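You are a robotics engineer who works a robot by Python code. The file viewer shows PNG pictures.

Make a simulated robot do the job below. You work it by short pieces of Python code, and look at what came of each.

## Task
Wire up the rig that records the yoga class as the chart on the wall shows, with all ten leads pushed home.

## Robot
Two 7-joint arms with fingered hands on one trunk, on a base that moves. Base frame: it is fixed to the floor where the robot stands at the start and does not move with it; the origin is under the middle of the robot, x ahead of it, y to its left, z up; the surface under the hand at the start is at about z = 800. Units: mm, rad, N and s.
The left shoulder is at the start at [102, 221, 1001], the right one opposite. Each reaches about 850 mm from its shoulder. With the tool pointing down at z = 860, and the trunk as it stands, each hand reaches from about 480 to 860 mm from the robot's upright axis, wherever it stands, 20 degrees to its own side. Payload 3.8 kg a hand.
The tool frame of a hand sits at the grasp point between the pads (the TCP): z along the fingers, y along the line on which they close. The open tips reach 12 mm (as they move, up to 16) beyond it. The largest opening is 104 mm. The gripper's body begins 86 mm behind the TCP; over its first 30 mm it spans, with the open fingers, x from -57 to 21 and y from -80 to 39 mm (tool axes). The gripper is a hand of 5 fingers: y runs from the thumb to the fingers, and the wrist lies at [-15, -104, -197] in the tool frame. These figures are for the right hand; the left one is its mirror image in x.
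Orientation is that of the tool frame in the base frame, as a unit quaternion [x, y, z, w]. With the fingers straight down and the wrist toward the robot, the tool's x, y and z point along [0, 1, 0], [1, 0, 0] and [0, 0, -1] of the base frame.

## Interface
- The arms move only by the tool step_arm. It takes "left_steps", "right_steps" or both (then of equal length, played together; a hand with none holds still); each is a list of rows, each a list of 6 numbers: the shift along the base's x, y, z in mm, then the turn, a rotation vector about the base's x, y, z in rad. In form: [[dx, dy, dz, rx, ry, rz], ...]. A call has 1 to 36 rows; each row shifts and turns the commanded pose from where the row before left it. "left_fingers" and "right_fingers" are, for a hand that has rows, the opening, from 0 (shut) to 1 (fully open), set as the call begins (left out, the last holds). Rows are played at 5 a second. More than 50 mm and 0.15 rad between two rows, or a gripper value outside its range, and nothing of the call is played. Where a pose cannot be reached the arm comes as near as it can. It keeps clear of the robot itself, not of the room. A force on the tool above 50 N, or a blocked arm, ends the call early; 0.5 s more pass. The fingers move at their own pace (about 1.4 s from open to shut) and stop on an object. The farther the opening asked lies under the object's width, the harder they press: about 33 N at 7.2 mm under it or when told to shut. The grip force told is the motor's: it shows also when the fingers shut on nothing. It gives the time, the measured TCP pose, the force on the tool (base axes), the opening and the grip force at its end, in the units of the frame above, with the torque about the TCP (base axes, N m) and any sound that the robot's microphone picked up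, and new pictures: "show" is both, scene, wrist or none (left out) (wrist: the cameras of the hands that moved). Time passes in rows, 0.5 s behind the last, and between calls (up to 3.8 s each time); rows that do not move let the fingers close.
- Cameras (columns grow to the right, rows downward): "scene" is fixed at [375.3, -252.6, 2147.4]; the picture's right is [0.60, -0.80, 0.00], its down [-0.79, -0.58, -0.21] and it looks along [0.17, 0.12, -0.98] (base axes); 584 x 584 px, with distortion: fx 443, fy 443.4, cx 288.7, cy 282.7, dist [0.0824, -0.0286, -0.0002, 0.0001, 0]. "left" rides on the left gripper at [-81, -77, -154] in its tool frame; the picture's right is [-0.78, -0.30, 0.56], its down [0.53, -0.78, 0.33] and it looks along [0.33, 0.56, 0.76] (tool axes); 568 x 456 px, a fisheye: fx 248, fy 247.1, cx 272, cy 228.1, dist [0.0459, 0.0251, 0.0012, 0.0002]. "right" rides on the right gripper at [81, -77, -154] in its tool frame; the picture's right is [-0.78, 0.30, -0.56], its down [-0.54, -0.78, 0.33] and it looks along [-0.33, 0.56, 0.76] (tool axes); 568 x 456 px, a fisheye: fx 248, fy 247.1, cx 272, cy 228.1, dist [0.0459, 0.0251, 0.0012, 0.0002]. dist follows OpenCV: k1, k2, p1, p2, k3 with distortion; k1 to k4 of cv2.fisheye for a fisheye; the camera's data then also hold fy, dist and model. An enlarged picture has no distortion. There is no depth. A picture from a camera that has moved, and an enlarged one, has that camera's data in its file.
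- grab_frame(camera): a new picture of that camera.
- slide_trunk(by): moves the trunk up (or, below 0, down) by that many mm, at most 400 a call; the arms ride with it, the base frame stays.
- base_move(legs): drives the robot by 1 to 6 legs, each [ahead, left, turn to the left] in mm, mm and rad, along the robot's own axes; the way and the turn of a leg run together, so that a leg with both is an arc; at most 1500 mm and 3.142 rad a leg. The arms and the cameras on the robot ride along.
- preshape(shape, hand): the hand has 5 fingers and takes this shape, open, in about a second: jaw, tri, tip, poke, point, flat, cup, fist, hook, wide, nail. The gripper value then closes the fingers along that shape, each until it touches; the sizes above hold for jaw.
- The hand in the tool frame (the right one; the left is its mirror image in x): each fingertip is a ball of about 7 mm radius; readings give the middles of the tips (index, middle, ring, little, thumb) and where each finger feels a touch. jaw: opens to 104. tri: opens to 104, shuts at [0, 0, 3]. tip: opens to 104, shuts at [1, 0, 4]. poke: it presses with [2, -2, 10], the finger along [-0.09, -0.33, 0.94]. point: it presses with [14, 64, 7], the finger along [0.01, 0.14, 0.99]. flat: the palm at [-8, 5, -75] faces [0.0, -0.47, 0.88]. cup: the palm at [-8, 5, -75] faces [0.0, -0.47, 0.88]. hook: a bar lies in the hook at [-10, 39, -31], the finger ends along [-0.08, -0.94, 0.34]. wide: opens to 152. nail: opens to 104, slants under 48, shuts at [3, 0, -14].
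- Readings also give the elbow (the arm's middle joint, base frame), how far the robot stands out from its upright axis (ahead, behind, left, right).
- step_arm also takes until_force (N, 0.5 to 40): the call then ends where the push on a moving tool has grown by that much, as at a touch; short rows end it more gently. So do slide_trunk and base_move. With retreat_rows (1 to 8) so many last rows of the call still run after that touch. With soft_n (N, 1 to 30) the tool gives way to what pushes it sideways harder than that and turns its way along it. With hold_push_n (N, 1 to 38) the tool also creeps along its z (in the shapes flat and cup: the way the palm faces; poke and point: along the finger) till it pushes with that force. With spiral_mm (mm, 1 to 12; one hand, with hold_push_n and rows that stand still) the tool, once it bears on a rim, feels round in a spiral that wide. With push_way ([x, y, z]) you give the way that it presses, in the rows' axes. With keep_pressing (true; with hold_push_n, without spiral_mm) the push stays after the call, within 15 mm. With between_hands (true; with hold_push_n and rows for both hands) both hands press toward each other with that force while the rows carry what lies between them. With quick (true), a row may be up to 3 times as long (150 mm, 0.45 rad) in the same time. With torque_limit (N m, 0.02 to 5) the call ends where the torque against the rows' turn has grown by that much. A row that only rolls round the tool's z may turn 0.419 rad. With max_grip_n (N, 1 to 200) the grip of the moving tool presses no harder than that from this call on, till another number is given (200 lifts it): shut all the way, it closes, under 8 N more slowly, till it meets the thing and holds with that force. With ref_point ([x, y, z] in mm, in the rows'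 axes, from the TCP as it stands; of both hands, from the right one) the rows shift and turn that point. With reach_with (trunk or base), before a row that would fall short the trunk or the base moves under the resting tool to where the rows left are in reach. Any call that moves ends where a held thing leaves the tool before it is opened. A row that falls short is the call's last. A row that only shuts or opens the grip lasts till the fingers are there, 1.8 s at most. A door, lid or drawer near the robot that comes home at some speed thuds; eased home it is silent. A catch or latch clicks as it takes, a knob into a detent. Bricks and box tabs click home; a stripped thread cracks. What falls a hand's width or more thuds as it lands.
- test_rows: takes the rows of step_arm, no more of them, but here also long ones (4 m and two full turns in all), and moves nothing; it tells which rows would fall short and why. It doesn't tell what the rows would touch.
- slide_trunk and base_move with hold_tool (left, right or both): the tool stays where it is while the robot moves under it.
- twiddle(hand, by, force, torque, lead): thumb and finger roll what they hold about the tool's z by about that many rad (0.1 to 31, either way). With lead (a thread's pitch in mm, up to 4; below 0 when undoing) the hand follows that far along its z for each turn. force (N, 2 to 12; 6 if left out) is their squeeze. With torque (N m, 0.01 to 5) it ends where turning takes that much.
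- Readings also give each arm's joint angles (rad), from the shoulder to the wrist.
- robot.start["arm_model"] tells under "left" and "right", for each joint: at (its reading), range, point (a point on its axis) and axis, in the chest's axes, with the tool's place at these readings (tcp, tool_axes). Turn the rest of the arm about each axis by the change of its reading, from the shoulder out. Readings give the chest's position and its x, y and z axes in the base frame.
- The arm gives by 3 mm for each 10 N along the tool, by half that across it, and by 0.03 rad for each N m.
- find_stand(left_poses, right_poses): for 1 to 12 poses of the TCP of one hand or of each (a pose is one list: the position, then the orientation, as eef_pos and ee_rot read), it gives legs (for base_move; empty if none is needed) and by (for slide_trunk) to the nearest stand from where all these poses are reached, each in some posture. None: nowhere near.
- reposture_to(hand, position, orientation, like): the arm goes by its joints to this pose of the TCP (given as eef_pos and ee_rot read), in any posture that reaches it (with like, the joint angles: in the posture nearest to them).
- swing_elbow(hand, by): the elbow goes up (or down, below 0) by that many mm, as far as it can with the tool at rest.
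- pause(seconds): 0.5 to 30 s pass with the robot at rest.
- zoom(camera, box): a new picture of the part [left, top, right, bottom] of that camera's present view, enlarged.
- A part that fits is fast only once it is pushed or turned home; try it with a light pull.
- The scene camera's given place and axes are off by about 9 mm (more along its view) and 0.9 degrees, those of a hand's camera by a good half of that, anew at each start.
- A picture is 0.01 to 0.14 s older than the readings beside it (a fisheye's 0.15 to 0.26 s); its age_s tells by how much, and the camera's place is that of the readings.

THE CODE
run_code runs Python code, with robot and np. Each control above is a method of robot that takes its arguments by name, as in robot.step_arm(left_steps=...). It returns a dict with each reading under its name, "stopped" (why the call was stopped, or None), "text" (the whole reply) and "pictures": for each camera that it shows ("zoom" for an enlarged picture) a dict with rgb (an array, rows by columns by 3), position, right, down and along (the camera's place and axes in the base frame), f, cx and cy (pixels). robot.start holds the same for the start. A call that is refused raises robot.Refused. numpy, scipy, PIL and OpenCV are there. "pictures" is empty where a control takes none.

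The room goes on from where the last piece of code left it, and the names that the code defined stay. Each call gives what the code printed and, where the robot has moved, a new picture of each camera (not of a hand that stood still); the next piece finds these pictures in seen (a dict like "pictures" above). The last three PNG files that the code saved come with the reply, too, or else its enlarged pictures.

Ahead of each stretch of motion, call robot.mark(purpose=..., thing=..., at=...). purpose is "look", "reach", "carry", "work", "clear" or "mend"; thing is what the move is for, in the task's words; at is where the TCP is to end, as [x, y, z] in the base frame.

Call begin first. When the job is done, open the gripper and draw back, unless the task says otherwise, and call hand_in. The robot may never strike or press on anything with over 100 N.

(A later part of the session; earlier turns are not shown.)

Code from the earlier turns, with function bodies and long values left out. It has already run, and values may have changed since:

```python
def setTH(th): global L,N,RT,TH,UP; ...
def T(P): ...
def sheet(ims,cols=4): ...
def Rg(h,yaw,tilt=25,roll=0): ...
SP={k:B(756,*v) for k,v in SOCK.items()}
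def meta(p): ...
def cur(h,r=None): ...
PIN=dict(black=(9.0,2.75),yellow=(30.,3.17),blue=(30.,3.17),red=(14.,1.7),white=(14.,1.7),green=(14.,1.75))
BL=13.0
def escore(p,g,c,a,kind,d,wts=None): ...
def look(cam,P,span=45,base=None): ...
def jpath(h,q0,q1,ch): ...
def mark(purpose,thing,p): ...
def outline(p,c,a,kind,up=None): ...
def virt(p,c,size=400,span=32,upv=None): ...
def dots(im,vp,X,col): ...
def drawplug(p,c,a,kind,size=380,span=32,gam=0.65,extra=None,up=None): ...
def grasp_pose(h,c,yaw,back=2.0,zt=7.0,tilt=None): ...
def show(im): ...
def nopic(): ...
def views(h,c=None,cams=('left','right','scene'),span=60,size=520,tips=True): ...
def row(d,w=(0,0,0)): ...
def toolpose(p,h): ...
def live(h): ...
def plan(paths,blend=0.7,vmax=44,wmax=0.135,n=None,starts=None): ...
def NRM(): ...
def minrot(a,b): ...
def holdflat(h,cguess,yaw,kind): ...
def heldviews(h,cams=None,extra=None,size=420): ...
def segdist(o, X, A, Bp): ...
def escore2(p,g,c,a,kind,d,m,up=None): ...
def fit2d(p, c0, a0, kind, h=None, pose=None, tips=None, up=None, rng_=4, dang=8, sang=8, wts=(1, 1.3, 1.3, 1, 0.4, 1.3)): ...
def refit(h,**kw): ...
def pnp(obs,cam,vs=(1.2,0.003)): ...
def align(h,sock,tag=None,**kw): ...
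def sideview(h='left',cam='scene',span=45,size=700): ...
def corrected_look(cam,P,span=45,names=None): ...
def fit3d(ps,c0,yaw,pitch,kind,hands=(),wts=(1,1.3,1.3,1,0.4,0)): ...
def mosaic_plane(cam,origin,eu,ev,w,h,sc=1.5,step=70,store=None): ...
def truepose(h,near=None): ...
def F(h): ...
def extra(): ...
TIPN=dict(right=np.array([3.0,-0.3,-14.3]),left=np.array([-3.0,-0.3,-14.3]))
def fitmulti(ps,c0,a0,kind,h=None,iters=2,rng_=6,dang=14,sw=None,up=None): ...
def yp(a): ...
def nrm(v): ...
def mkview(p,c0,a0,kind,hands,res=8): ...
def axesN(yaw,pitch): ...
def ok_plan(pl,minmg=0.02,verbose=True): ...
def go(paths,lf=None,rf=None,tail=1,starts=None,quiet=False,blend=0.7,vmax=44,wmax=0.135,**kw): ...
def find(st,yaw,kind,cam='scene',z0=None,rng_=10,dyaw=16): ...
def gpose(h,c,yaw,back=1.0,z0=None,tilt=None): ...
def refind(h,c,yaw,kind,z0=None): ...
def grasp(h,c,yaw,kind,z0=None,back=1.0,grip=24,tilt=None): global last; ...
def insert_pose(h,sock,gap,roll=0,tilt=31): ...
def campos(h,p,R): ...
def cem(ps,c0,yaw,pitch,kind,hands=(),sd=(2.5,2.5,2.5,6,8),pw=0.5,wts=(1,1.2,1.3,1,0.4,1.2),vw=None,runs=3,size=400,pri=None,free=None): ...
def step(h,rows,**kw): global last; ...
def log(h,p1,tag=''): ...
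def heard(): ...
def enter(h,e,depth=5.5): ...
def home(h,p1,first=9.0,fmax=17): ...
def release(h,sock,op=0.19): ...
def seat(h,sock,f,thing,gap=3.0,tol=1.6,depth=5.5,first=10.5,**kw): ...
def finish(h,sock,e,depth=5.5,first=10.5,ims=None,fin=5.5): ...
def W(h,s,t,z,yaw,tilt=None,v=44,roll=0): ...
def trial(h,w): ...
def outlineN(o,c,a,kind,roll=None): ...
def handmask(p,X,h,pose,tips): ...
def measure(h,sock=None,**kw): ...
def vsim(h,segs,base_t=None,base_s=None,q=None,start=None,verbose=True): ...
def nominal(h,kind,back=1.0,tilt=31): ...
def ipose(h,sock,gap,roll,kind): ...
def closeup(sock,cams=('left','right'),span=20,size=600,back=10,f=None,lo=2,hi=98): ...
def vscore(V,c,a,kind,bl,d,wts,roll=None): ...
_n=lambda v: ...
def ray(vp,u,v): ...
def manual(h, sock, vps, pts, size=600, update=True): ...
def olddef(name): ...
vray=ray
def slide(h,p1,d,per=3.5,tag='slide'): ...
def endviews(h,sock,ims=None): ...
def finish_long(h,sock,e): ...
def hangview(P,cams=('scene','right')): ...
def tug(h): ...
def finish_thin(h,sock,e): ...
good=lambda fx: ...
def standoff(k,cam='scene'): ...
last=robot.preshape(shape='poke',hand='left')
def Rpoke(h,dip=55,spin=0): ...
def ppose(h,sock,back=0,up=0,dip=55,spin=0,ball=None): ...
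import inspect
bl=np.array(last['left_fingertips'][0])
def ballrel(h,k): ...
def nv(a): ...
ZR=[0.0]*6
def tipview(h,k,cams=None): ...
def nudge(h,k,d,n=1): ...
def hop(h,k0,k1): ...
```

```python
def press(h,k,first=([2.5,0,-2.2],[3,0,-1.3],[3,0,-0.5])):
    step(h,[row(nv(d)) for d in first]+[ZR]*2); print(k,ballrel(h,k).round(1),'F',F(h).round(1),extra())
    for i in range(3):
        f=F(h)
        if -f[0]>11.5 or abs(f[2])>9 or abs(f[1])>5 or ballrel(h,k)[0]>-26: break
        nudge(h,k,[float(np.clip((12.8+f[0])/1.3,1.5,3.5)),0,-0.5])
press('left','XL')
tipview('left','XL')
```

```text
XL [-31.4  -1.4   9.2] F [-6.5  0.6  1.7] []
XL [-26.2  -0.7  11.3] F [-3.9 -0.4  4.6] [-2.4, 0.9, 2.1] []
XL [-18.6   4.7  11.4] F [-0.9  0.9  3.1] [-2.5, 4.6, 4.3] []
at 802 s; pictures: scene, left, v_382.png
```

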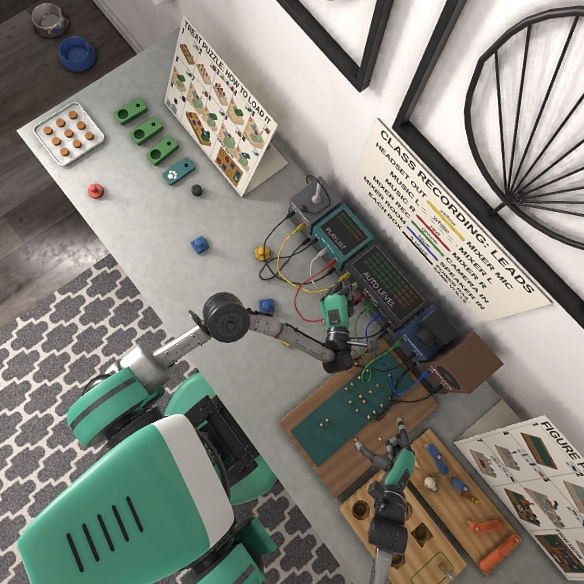

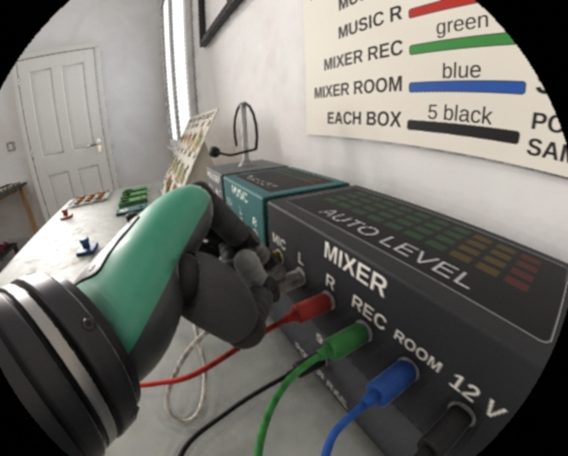

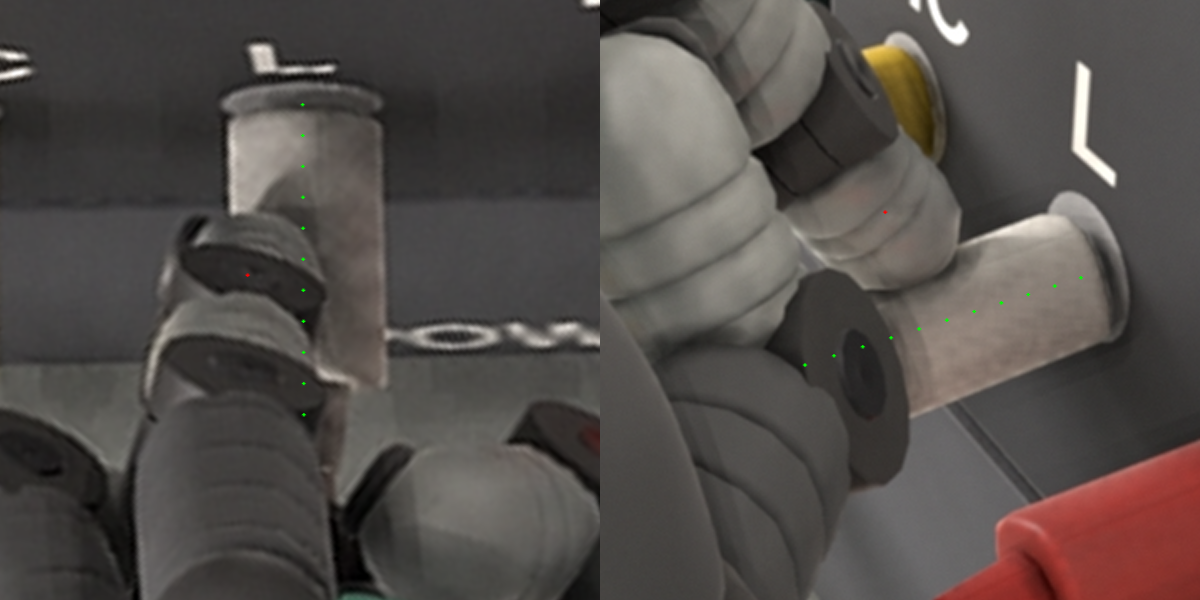

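```python
mark('mend','white lead plug in MIXER L: fingertip slid off, line up again',ppose('left','XL',3,0,55,-65,bl)[0])
step('left',[row(nv([-1,0,5])),row(nv([-8,-1,2])),row(nv([-7,-1,0])),row(nv([-3.5,-0.5,-4])),ZR,ZR])
print(ballrel('left','XL').round(1),F('left').round(1),last['left_fingertips'][0],extra())
tipview('left','XL')
```

```text
[-40.8  -3.8   9.9] [ 0.2  0.  -0.1] [-1.7, -1.2, 2.4] []
at 805 s; pictures: scene, left, v_384.png
```

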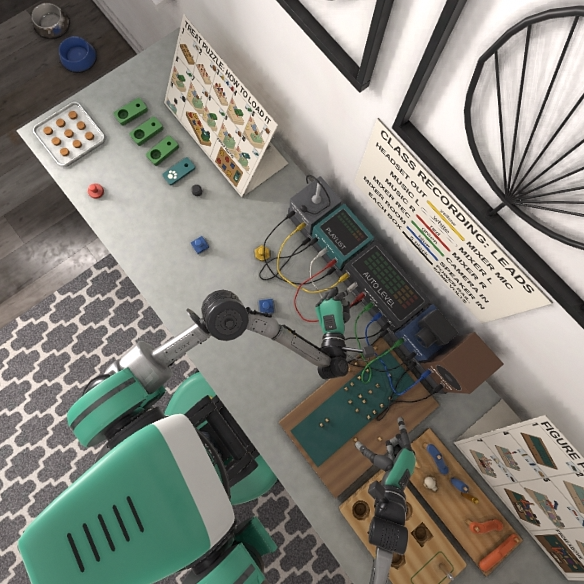

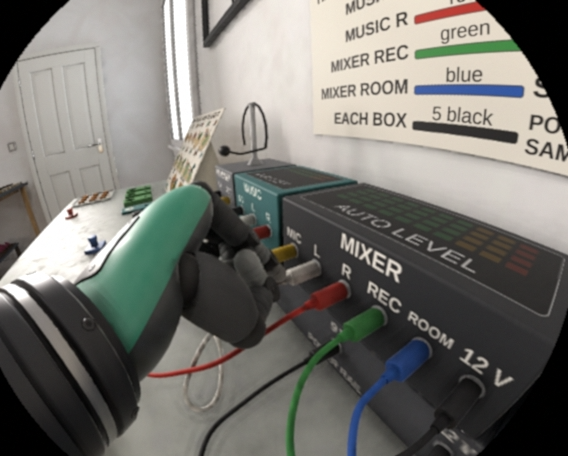

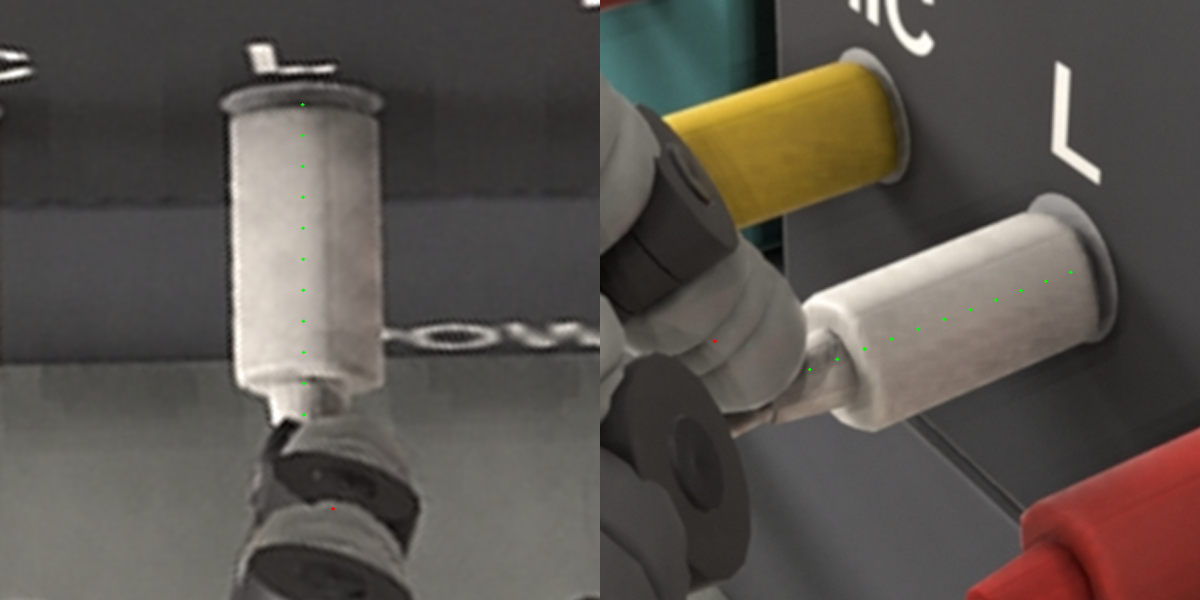

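```python
BALL={'left':np.array([-2.2,0.5,3.2]),'right':np.array([2.2,0.5,3.2])}
def ballrel(h,k):
    b=BALL[h]; p,R=cur(h); pp,RR=live(h); d=(p+R@b+pp+RR@b)/2-SP[k]; n=NRM(); l=np.cross(UP,n)
    return np.array([d@n,d@l,d@UP])
print(ballrel('left','XL'))
mark('work','white lead plug in MIXER L: press it fully home',ppose('left','XL',0,0,55,-65,bl)[0])
step('left',[row(nv([2.5,2.6,0.3])),row(nv([3,0.6,-1])),row(nv([3,0,-2])),ZR,ZR])
print(ballrel('left','XL').round(1),F('left').round(1),extra())
tipview('left','XL')
```

```text
[-39.64  -2.33  10.55]
[-32.2   0.7   8.1] [-1.6  0.4  2.2] []
at 809 s; pictures: scene, left, v_386.png
```

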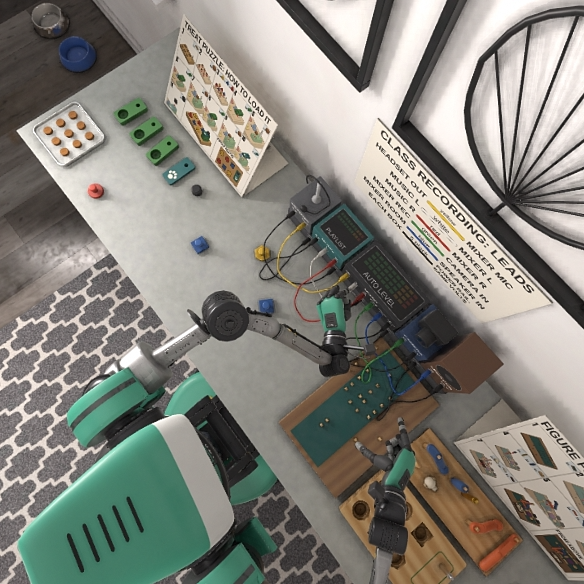

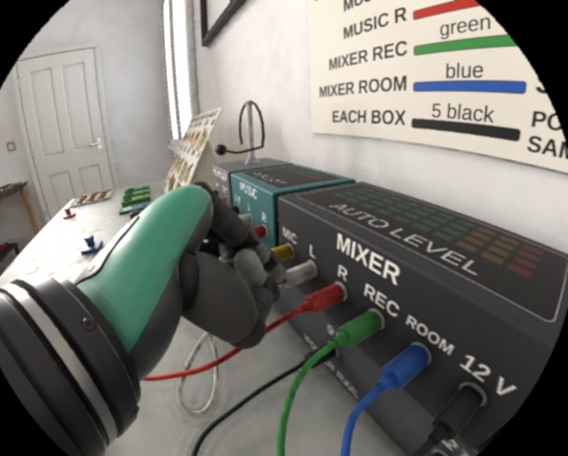

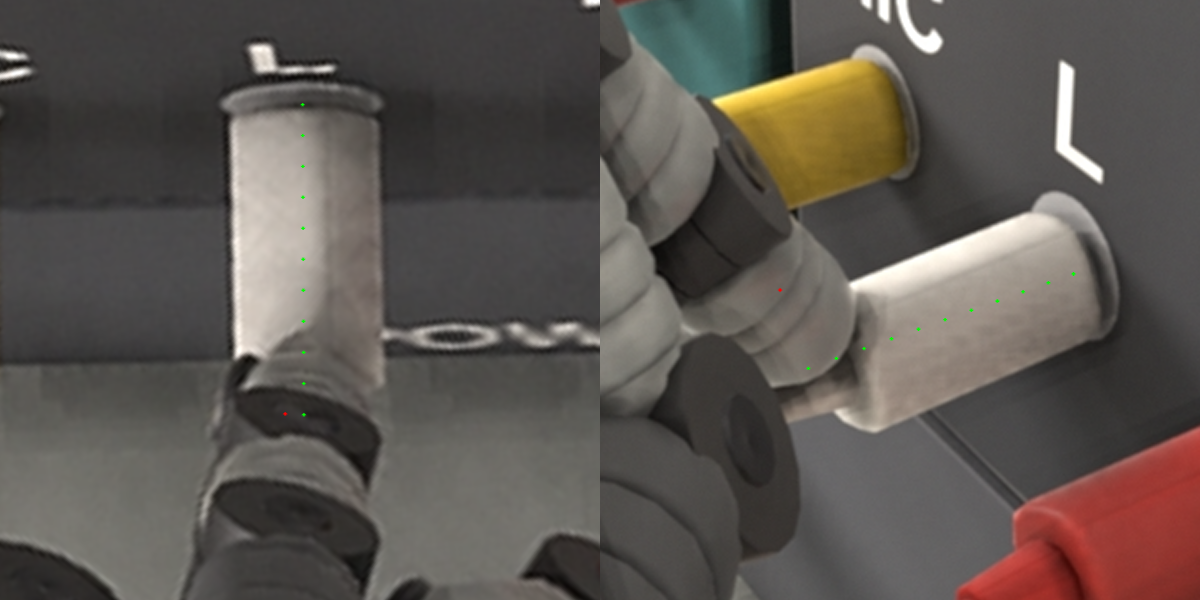

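```python
def press(h,k,nmax=5):
    prev=-F(h)[0]
    for i in range(nmax):
        f=F(h)
        if -f[0]>11.7 or abs(f[2])>9 or abs(f[1])>5 or ballrel(h,k)[0]>-25.5 or -f[0]<prev-1: break
        prev=-f[0]; dx=float(np.clip((13+f[0])/1.4,1.5,3.2)); want=max(3.5,0.45*(-f[0]+1.4*dx))
        nudge(h,k,[dx,0,-float(np.clip((want-f[2])/1.3,0.3,1.8))])
press('left','XL')
tipview('left','XL')
```

```text
XL [-30.5   2.1   9.2] F [-5.9  3.4  5.4] [-2.8, -4.2, 0.2] []
XL [-26.3  -2.    6.8] F [-2.7  0.4  2.6] [-4.1, -8.1, -0.5] []
at 815 s; pictures: scene, left, v_388.png
```

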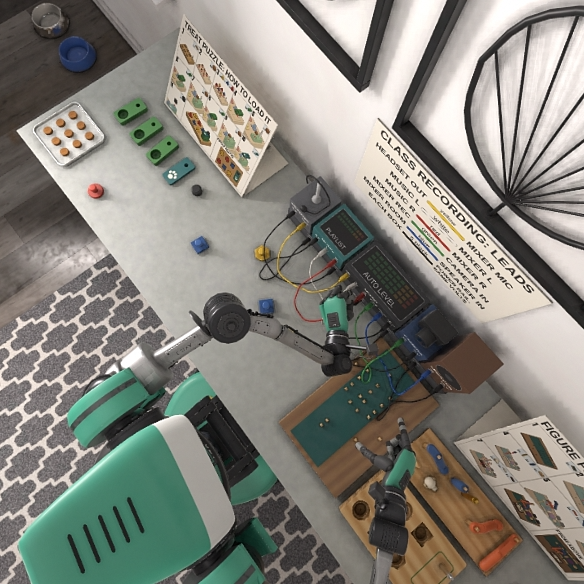

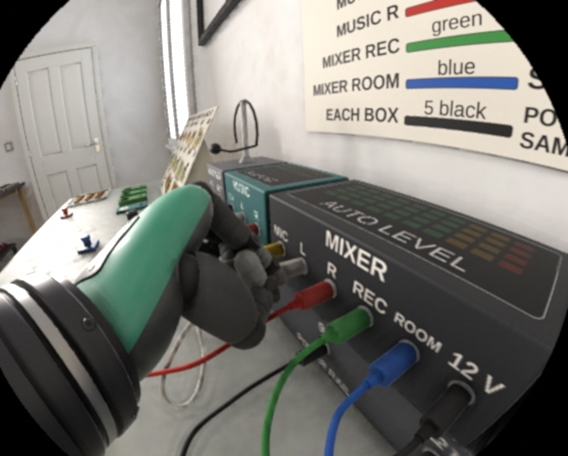

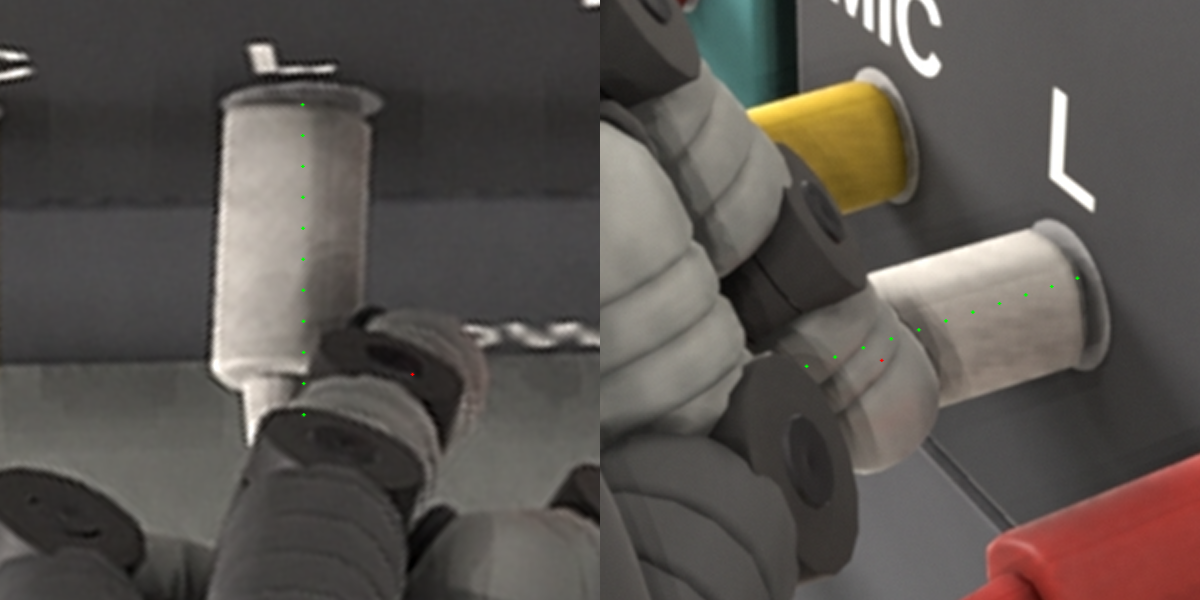

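```python
mark('mend','white lead plug in MIXER L: fingertip slid off, draw back to pinch it instead',cur('left')[0]+nv([-40,0,35]))
step('left',[row(nv([-4,-1,3])),row(nv([-6,0,7])),row(nv([-14,0,12])),row(nv([-16,0,14])),ZR])
print(ballrel('left','XL').round(1),F('left').round(1),extra())
import types
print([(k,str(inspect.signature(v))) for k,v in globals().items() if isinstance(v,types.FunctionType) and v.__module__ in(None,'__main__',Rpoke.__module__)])
show(sheet([standoff(k)[1] for k in ('MIC','XL','XR','S15')],4))
```

```text
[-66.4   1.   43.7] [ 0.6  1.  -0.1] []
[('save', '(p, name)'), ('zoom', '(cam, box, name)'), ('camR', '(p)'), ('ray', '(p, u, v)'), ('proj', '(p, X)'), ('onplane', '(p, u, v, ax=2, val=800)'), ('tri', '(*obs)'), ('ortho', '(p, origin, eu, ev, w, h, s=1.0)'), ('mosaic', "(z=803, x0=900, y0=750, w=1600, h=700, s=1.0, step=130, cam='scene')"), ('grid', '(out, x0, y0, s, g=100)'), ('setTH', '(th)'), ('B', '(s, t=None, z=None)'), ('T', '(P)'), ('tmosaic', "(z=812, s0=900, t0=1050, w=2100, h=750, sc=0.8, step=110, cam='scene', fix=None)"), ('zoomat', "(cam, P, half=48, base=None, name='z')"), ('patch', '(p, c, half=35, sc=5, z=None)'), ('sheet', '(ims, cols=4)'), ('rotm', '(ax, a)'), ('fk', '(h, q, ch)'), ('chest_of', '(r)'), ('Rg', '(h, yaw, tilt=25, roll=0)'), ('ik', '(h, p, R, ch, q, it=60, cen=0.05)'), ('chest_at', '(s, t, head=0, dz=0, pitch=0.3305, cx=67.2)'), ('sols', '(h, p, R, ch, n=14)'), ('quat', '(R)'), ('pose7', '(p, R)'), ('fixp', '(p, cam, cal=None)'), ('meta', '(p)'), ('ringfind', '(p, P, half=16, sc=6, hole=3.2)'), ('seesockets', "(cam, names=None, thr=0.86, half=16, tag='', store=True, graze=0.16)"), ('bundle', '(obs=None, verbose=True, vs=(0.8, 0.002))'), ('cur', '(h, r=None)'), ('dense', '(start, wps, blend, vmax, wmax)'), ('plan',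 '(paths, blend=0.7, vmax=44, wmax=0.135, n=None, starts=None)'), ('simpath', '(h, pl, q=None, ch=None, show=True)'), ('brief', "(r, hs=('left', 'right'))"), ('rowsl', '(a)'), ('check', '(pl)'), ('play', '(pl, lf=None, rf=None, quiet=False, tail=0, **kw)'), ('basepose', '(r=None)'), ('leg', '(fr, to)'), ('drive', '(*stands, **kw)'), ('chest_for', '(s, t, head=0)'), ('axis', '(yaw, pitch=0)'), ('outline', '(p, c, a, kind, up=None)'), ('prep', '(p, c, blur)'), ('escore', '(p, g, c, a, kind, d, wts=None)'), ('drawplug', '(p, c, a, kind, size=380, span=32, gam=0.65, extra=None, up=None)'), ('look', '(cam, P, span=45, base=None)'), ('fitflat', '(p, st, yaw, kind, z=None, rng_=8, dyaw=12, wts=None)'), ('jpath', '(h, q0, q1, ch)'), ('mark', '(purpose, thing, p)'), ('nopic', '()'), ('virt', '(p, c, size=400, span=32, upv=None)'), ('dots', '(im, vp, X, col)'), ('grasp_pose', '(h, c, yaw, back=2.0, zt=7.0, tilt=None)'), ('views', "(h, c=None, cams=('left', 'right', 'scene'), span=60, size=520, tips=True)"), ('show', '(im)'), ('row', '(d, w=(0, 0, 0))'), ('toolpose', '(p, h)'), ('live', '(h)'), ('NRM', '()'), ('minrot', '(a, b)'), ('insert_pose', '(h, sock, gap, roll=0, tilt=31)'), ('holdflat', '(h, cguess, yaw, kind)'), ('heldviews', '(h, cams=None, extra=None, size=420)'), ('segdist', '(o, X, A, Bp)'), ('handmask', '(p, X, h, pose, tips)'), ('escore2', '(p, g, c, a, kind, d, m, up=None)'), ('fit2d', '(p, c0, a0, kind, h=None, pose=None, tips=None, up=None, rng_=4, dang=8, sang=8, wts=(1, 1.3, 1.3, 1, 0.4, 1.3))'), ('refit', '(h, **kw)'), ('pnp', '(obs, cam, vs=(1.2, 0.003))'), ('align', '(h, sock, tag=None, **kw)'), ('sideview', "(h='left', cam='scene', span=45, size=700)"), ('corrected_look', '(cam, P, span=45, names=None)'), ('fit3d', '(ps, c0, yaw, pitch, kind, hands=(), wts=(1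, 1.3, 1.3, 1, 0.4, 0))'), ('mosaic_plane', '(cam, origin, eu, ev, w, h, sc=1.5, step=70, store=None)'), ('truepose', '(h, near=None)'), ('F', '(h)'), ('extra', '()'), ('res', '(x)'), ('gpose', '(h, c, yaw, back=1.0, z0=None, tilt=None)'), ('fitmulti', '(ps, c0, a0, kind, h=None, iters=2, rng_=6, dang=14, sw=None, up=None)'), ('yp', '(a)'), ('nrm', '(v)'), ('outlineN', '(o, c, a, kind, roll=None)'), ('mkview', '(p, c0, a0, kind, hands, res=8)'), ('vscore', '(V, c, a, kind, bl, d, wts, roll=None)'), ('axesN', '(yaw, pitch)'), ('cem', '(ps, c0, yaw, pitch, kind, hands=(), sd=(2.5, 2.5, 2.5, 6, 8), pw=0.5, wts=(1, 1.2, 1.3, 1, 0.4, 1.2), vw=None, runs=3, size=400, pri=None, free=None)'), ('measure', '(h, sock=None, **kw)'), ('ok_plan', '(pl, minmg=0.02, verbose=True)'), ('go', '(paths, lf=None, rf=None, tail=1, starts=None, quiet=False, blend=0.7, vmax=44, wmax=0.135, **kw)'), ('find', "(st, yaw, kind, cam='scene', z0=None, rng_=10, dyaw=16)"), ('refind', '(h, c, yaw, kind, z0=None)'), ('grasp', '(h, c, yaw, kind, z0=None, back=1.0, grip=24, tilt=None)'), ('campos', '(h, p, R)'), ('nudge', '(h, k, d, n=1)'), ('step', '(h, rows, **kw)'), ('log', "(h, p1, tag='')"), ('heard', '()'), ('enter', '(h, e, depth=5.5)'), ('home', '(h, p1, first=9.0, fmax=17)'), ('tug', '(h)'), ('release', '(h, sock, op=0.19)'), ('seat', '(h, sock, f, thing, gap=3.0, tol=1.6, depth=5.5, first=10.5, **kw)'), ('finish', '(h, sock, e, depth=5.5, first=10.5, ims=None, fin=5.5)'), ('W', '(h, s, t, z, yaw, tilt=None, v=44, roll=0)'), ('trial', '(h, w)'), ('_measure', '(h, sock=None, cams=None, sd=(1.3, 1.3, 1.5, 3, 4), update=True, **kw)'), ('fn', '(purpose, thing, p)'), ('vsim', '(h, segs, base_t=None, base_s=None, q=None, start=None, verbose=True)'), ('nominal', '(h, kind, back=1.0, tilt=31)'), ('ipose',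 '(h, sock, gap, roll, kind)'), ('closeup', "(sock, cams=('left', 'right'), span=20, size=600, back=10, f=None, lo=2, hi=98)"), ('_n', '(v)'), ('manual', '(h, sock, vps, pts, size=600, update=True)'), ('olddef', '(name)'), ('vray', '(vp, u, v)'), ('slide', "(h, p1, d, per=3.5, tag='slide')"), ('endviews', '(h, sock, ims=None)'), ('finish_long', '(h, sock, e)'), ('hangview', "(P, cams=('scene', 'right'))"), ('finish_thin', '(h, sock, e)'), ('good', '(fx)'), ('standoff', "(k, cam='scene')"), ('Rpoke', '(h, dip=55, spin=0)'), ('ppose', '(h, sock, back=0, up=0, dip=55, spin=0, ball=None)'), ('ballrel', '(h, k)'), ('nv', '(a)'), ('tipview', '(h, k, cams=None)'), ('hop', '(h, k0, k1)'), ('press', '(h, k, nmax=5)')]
at 816 s; pictures: scene, left, v_389.png
```

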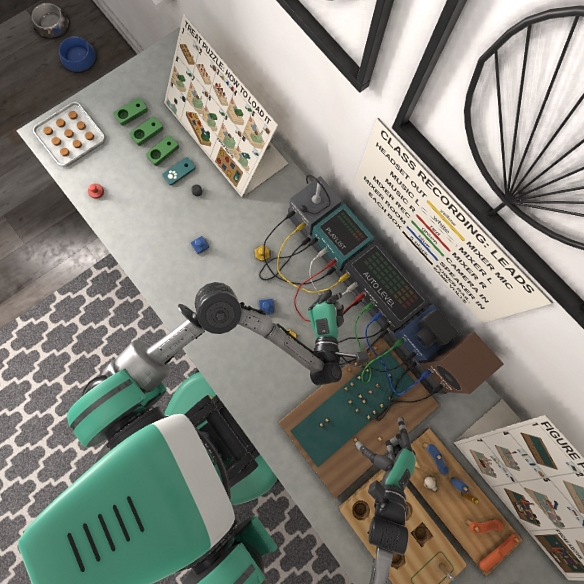

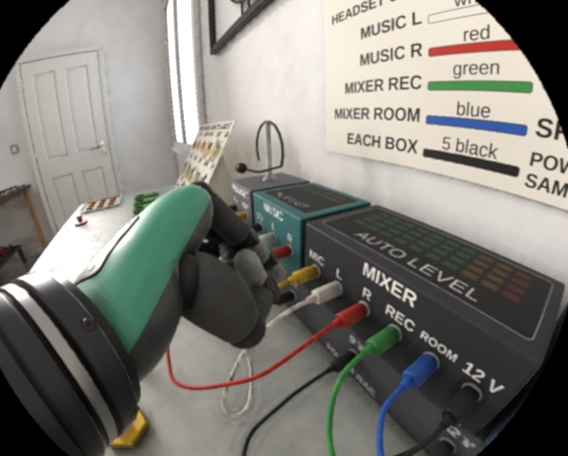

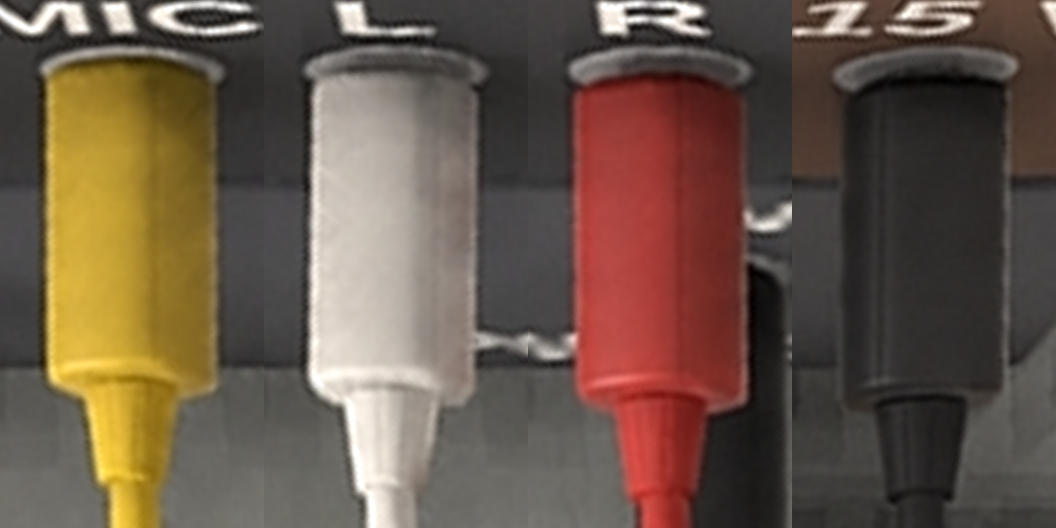

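```python
print(PIN,BL,TIPN)
def spose(h,k,roll=0,proud=1.2,back=1.0,tilt=31):
    H=nominal(h,'x',back,tilt); n=NRM(); R=Rg(h,0,tilt,roll); R=minrot(R@H['a'],n)@R
    return SP[k]-n*(proud+BL)-R@H['c'],R
def above(pR,up,bk,v=25): 
    p,R=pR; n=NRM(); u=-R[:,2]-n*(-R[:,2]@n); u/=np.linalg.norm(u); return (p+u*up-n*bk,R,v)
p,R=cur('left'); print('open tips now',T(p+R@[0,65,2]),T(p+R@[0,-68,2]))
for roll in(-20,-10,0,10,20):
    p,R=spose('left','XL',roll); print('roll',roll,'wrist',T(p+R@[15,-104,-197]).round(),'cam',T(p+R@[-81,-77,-154]).round(),'tipmid',T(p+R@TIPN['left']-SP['XL']).round(1))
    vsim('left',[('XL',[above((p,R),40,25),(p,R)]),('XR',[spose('left','XR',roll,-8)])])
for roll in(-20,-10,0,10,20):
    p,R=spose('right','S15',roll); print('roll',roll,'wrist',T(p+R@[-15,-104,-197]).round(),'cam',T(p+R@[81,-77,-154]).round())
    vsim('right',[('S15',[W('right',640,-400,1000,25,35),above((p,R),40,25),(p,R)])])
```

```text
{'black': (9.5, 2.75), 'yellow': (30.0, 3.17), 'blue': (30.0, 3.17), 'red': (14.0, 1.7), 'white': (14.0, 1.7), 'green': (14.0, 1.75)} 13.0 {'right': array([  3. ,  -0.3, -14.3]), 'left': array([ -3. ,  -0.3, -14.3])}
open tips now [707.73  -3.59 976.01] [ 689.47 -117.22  909.34]
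roll -20 wrist [ 648. -106. 1080.] cam [ 752.  -77. 1079.] tipmid [-15.7   1.9   2. ]
XL       11 left sim err 0.0 margin,row,joint (0.13, 0, 6) q [ 1.82  0.3  -1.84  1.2  -1.95  1.4  -0.35] elbow [ 417.  121. 1138.]
          sh-wrist 488..546
XR       4 left sim err 0.0 margin,row,joint (0.57, 4, 2) q [ 1.79  0.17 -1.82  1.05 -1.94  1.41 -0.37] elbow [ 423.   83. 1131.]
          sh-wrist 546..567
roll -10 wrist [ 648. -136. 1069.] cam [ 753. -108. 1074.] tipmid [-15.7   1.6   2.3]
XL       10 left sim err 0.0 margin,row,joint (0.13, 0, 6) q [ 1.84  0.2  -1.92  1.12 -1.98  1.49 -0.37] elbow [ 421.   91. 1141.]
          sh-wrist 488..557
XR       4 left sim err 0.0 margin,row,joint (0.46, 4, 2) q [ 1.8   0.06 -1.88  0.94 -1.99  1.5  -0.41] elbow [ 423.   50. 1130.]
          sh-wrist 557..579
roll 0 wrist [ 648. -165. 1054.] cam [ 753. -137. 1063.] tipmid [-15.7   1.1   2.6]
XL       9 left sim err 0.0 margin,row,joint (0.13, 0, 6) q [ 1.83  0.09 -1.98  1.03 -2.03  1.58 -0.41] elbow [ 423.   60. 1137.]
          sh-wrist 488..570
XR       4 left sim err 0.0 margin,row,joint (0.34, 4, 2) q [ 1.77 -0.06 -1.94  0.81 -2.05  1.59 -0.47] elbow [ 420.   16. 1121.]
          sh-wrist 570..593
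roll 10 wrist [ 648. -190. 1034.] cam [ 753. -164. 1047.] tipmid [-15.7   0.7   2.7]
XL       8 left sim err 0.0 margin,row,joint (0.13, 0, 6) q [ 1.8  -0.02 -2.03  0.91 -2.09  1.66 -0.47] elbow [ 422.   30. 1126.]
          sh-wrist 488..583
XR       4 left sim err 0.0 margin,row,joint (0.21, 4, 2) q [ 1.72 -0.19 -1.98  0.63 -2.14  1.65 -0.56] elbow [ 411.  -20. 1104.]
          sh-wrist 583..608
roll 20 wrist [ 648. -211. 1010.] cam [ 753. -188. 1027.] tipmid [-15.7   0.2   2.8]
XL       7 left sim err 0.0 margin,row,joint (0.13, 0, 6) q [ 1.74 -0.12 -2.08  0.77 -2.18  1.73 -0.55] elbow [ 417.   -0. 1108.]
          sh-wrist 488..597
XR       4 left sim err 0.0 margin,row,joint (0.02, 4, 2) q [ 1.6  -0.38 -2.03  0.29 -2.28  1.65 -0.73] elbow [ 386.  -73. 1073.]
          sh-wrist 597..622
roll -20 wrist [ 648. -271. 1010.] cam [ 753. -293. 1027.]
S15      16 right sim err 0.0 margin,row,joint (0.19, 4, 4) q [ 1.81  0.38 -2.05  1.22 -2.35  1.66 -0.53] elbow [ 411. -464. 1128.]
          sh-wrist 302..543
roll -10 wrist [ 648. -292. 1034.] cam [ 753. -316. 1047.]
S15      16 right sim err 0.0 margin,row,joint (0.19, 4, 4) q [ 1.8   0.47 -1.95  1.27 -2.31  1.59 -0.53] elbow [ 403. -488. 1128.]
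          sh-wrist 302..534
roll 0 wrist [ 649. -317. 1054.] cam [ 753. -344. 1063.]
S15      16 right sim err 0.0 margin,row,joint (0.19, 4, 4) q [ 1.78  0.56 -1.84  1.31 -2.26  1.52 -0.55] elbow [ 393. -511. 1124.]
          sh-wrist 302..528
roll 10 wrist [ 649. -345. 1069.] cam [ 754. -373. 1074.]
S15      16 right sim err 0.0 margin,row,joint (0.19, 4, 4) q [ 1.74  0.64 -1.73  1.34 -2.2   1.45 -0.57] elbow [ 382. -531. 1117.]
          sh-wrist 302..523
roll 20 wrist [ 649. -376. 1080.] cam [ 754. -404. 1079.]
S15      16 right sim err 0.0 margin,row,joint (0.19, 4, 4) q [ 1.69  0.71 -1.63  1.35 -2.12  1.37 -0.6 ] elbow [ 370. -548. 1109.]
          sh-wrist 302..521
at 816 s; pictures: none, as the robot has not moved
```

```python
def spose(h,k,roll=0,tilt=34,along=16.0,up=0.7):
    R=Rg(h,0,tilt,roll); return SP[k]-NRM()*along+UP*up-R@(TIPN[h]*[1,0,1]+[0,-0.8,0]),R
gXL=spose('left','XL',-10)
mark('reach','white lead plug in MIXER L: pinch it to press it fully home',gXL[0])
go({'left':[above(gXL,52,38)]},tail=0)
last=robot.preshape(shape='nail',hand='left')
go({'left':[above(gXL,45,15,8),above(gXL,19,3,8)]},lf=0.21,tail=2)
print(last['left_finger_gap'],last['left_fingertips'],last['left_shape'])
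def tiprel(h,k):
    p,R=cur(h); pp,RR=live(h); b=TIPN[h]*[1,0,1]+[0,-0.8,0]; d=(p+R@b+pp+RR@b)/2-SP[k]; n=NRM(); return np.array([d@n,d@np.cross(UP,n),d@UP])
def pinchview(h,k,span=34):
    ims2=[]; bs=np.array(last[h+'_fingertips'])[[0,4]]; p,R=cur(h)
    for cam in ('scene',h):
        P=SP[k]-NRM()*16+UP*6
        q=look(cam,P,45) if cam=='scene' else corrected_look(cam,P,45)
        if q is None: continue
        im,vp=virt(q,P,600,span,upv=N); im=im.copy()
        dots(im,vp,[SP[k]-NRM()*x for x in np.arange(0,31,3)],(0,255,0)); dots(im,vp,[p+R@b for b in bs],(255,0,0)); ims2.append(im)
    show(sheet(ims2,2))
print(tiprel('left','XL')); pinchview('left','XL')
```

```text
left sim err 0.0 margin,row,joint (0.13, 0, 6) q [ 1.98  0.33 -1.94  1.45 -1.98  1.56 -0.19] elbow [ 409.  131. 1180.]
left T [721.2 -55.1 938.2] yaw 0.5 pitch 3.4 F [-0.3  0.7 -0.3] gap 0.0 grip 0.0 q [ 1.88  0.36 -1.8   1.44 -2.1   1.64 -0.23]
  t 818.6 stopped: None | left joints allow a turn about the tool's z of: [1.396, -4.189]
left sim err 0.0 margin,row,joint (0.39, 0, 6) q [ 1.87  0.24 -1.92  1.23 -2.04  1.5  -0.26] elbow [ 419.  105. 1150.]
left T [754.1 -59.3 906.1] yaw 0.5 pitch 2.9 F [ 0.7  0.2 -0.7] gap 22.0 grip 0.1 q [ 1.81  0.26 -1.83  1.23 -2.12  1.54 -0.29]
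  t 824.1 stopped: None | left_mean force: [-0.51, -0.33, 0.19] | right_mean force: [0.2, -0.34, 0.02] | left joints allow a turn about the tool's z of: [1.396, -3.665]
22.0 [[-2.5, 18.2, -13.8], [8.6, -3.5, -46.9], [25.6, -6.8, -55.8], [37.1, -7.5, -61.3], [-2.4, -18.9, -14.8]] nail
[-18.39   3.97  19.35]
at 825 s; pictures: scene, left, v_391.png
```

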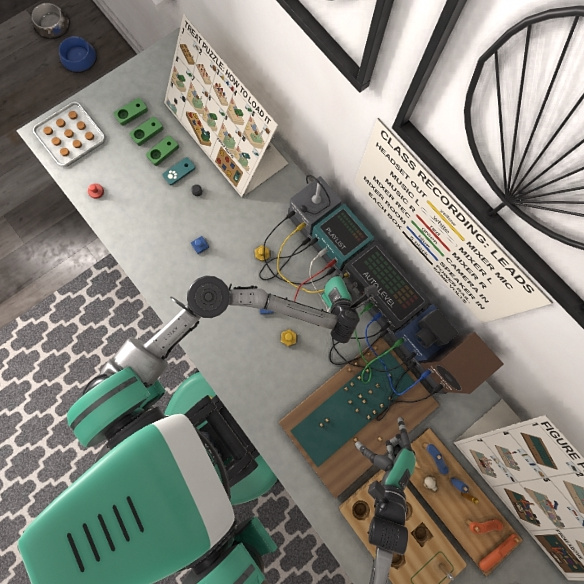

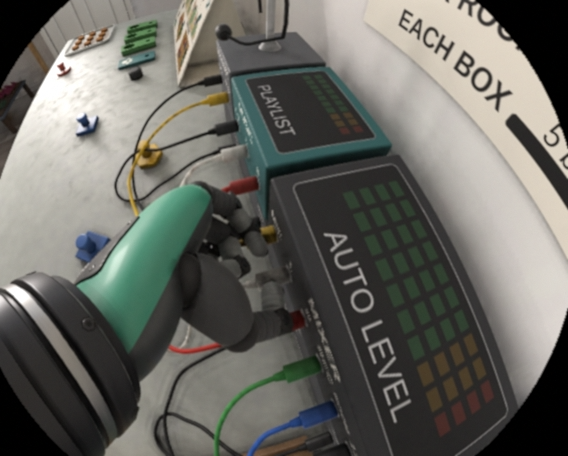

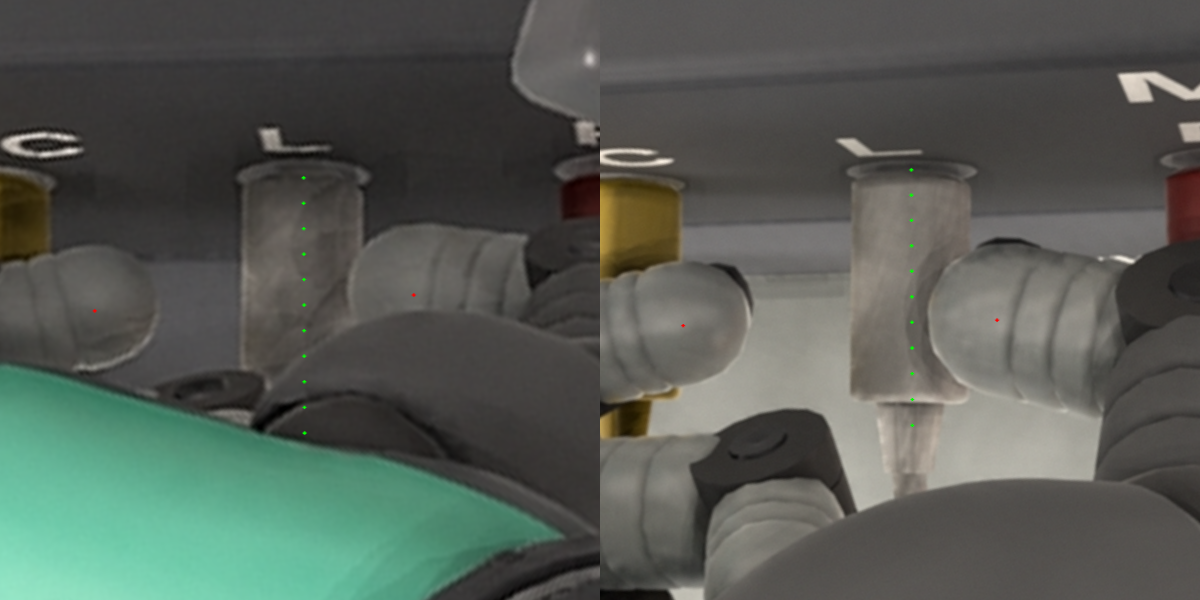

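```python
ims2=[];vps=[]
for cam in ('scene','left','right'):
    P=SP['XL']-NRM()*25+UP*22
    q=look(cam,P,70)
    if q is None: continue
    im,vp=virt(q,P,700,60,upv=N if cam!='right' else UP); im=(255*(im/255.)**0.7).astype('uint8'); ims2.append(im); vps.append(vp)
show(sheet(ims2,2))
```

```text
at 828 s; pictures: v_392.png
```

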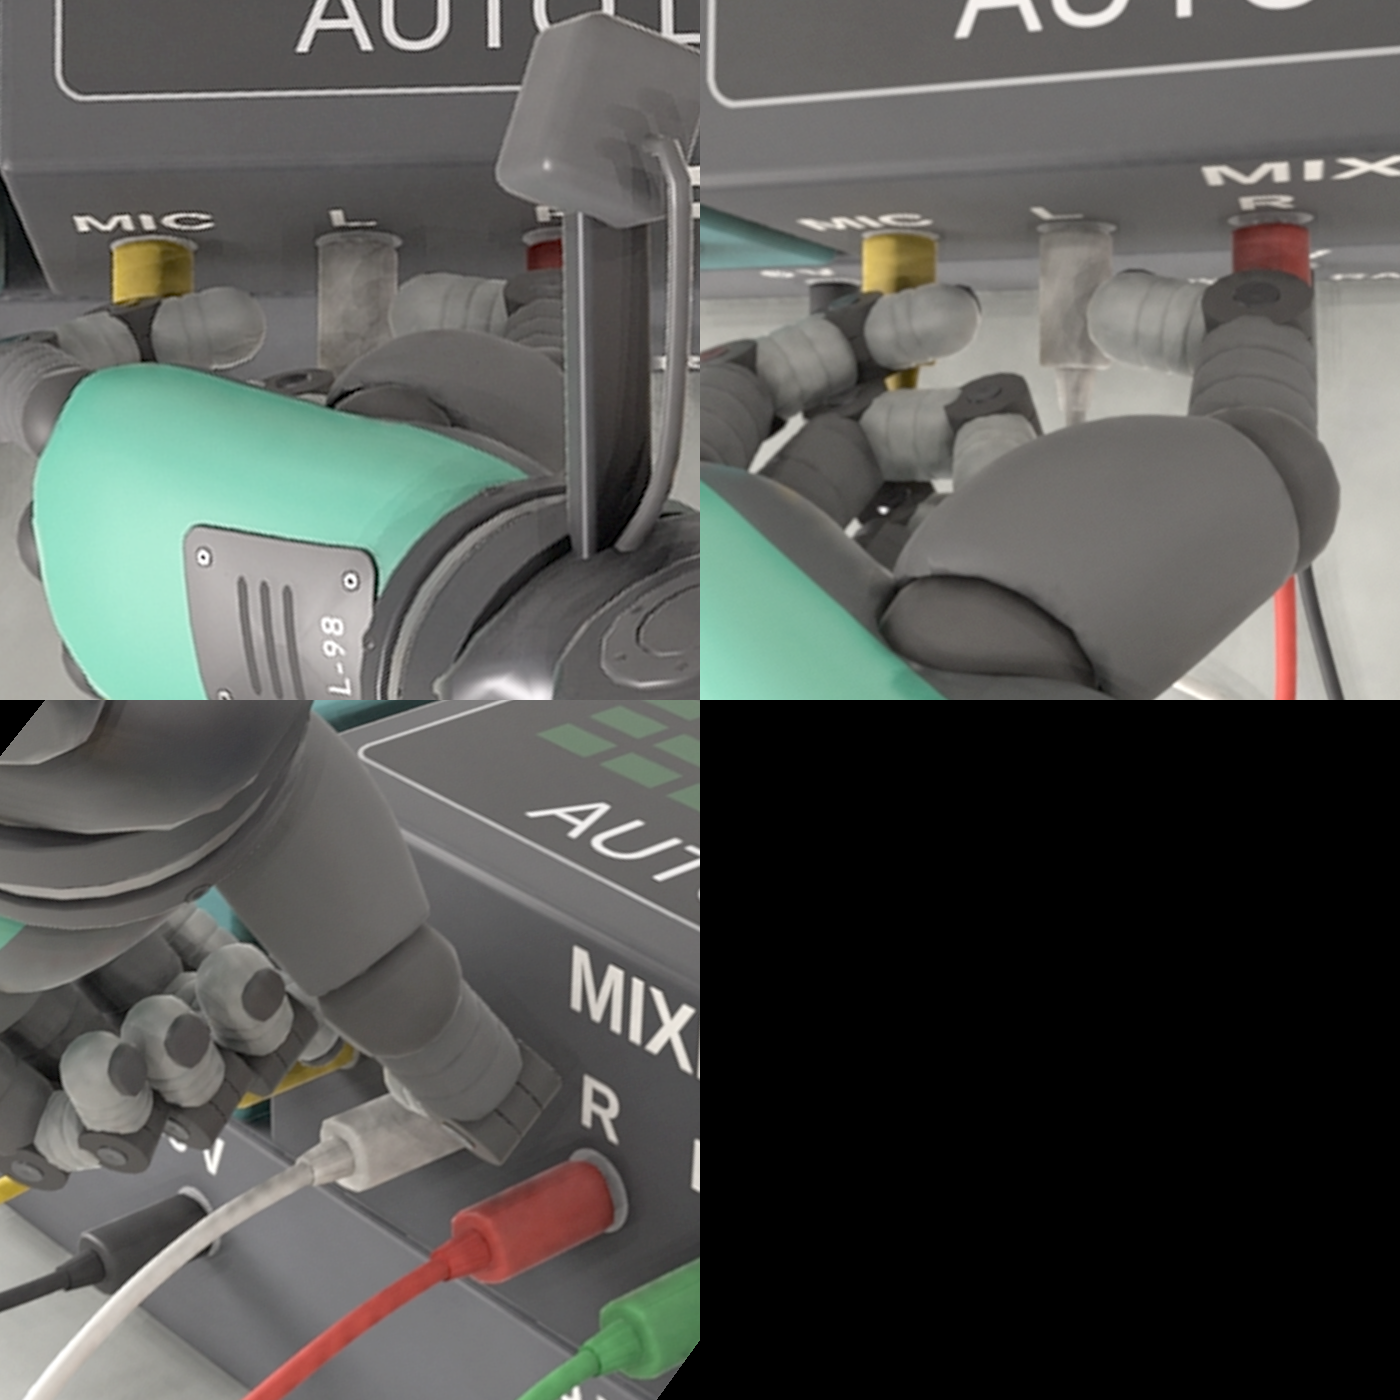

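```python
def tri3(obs):
    A=np.zeros((3,3)); b=np.zeros(3)
    for vp,u,v in obs:
        r=vray(vp,u,v); o,d=(r if isinstance(r,tuple) else (vp['position'],r)); d=d/np.linalg.norm(d); M=np.eye(3)-np.outer(d,d); A+=M; b+=M@o
    return np.linalg.solve(A,b)
p,R=cur('left')
for nm,obs in (('thumb tip',[(vps[0],430,308),(vps[1],430,320)]),('thumb joint',[(vps[1],556,320),(vps[2],505,398)]),('index tip',[(vps[0],225,325),(vps[1],242,322)]),('index joint',[(vps[0],135,330),(vps[1],175,330)])):
    X=tri3(obs); print(nm,T(X-SP['XL']).round(1),(R.T@(X-p)).round(1))
```

```text
thumb tip [-20.5 -14.9  31. ] [ -6.5 -21.4 -22.1]
thumb joint [-20.8 -35.1  27. ] [ -2.1 -40.6 -16.1]
index tip [-19.1  21.7  16.5] [ -3.2  17.2 -14.7]
index joint [-19.2  37.4  11.7] [ -2.   33.5 -13.1]
at 828 s; pictures: none, as the robot has not moved
```

```python
mark('work','white lead plug in MIXER L: press it fully home',cur('left')[0]+nv(np.array([-32,0,8.5])-tiprel('left','XL')))
d=np.array([-38.5,0,11.5])-tiprel('left','XL')
step('left',[row(nv(d*[0.25,0.3,0])),row(nv(d*[0.35,0.4,0.1])),row(nv(d*[0.3,0.3,0.4])),row(nv(d*[0.1,0,0.5])),ZR,ZR,ZR],left_fingers=0,max_grip_n=24)
print(tiprel('left','XL').round(1),F('left').round(1),last['left_fingertips'],last['left_finger_force'],last.get('left_touch'),extra())
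def pinchview(h,k,span=36):
    ims2=[]; bs=np.array(last[h+'_fingertips'])[[0,4]]; p,R=cur(h)
    for cam in ('scene','left','right'):
        P=SP[k]-NRM()*24+UP*4
        q=look(cam,P,45) if cam=='scene' else corrected_look(cam,P,45)
        if q is None: continue
        im,vp=virt(q,P,600,span,upv=N if cam in('scene',h) else UP); im=(255*(im/255.)**0.7).astype('uint8')
        dots(im,vp,[SP[k]-NRM()*x for x in np.arange(0,31,3)],(0,255,0)); dots(im,vp,[p+R@b for b in bs],(255,0,0)); ims2.append(im)
    show(sheet(ims2,3))
pinchview('left','XL')
```

```text
[-38.4  -0.4  11.1] [-0.   0.2 -0.1] [[-4.3, 2.7, -14.2], [8.3, -3.8, -50.0], [24.3, -7.8, -56.8], [35.7, -7.7, -64.1], [-3.9, -6.9, -16.8]] 23.7 None []
at 834 s; pictures: scene, left, v_395.png
```

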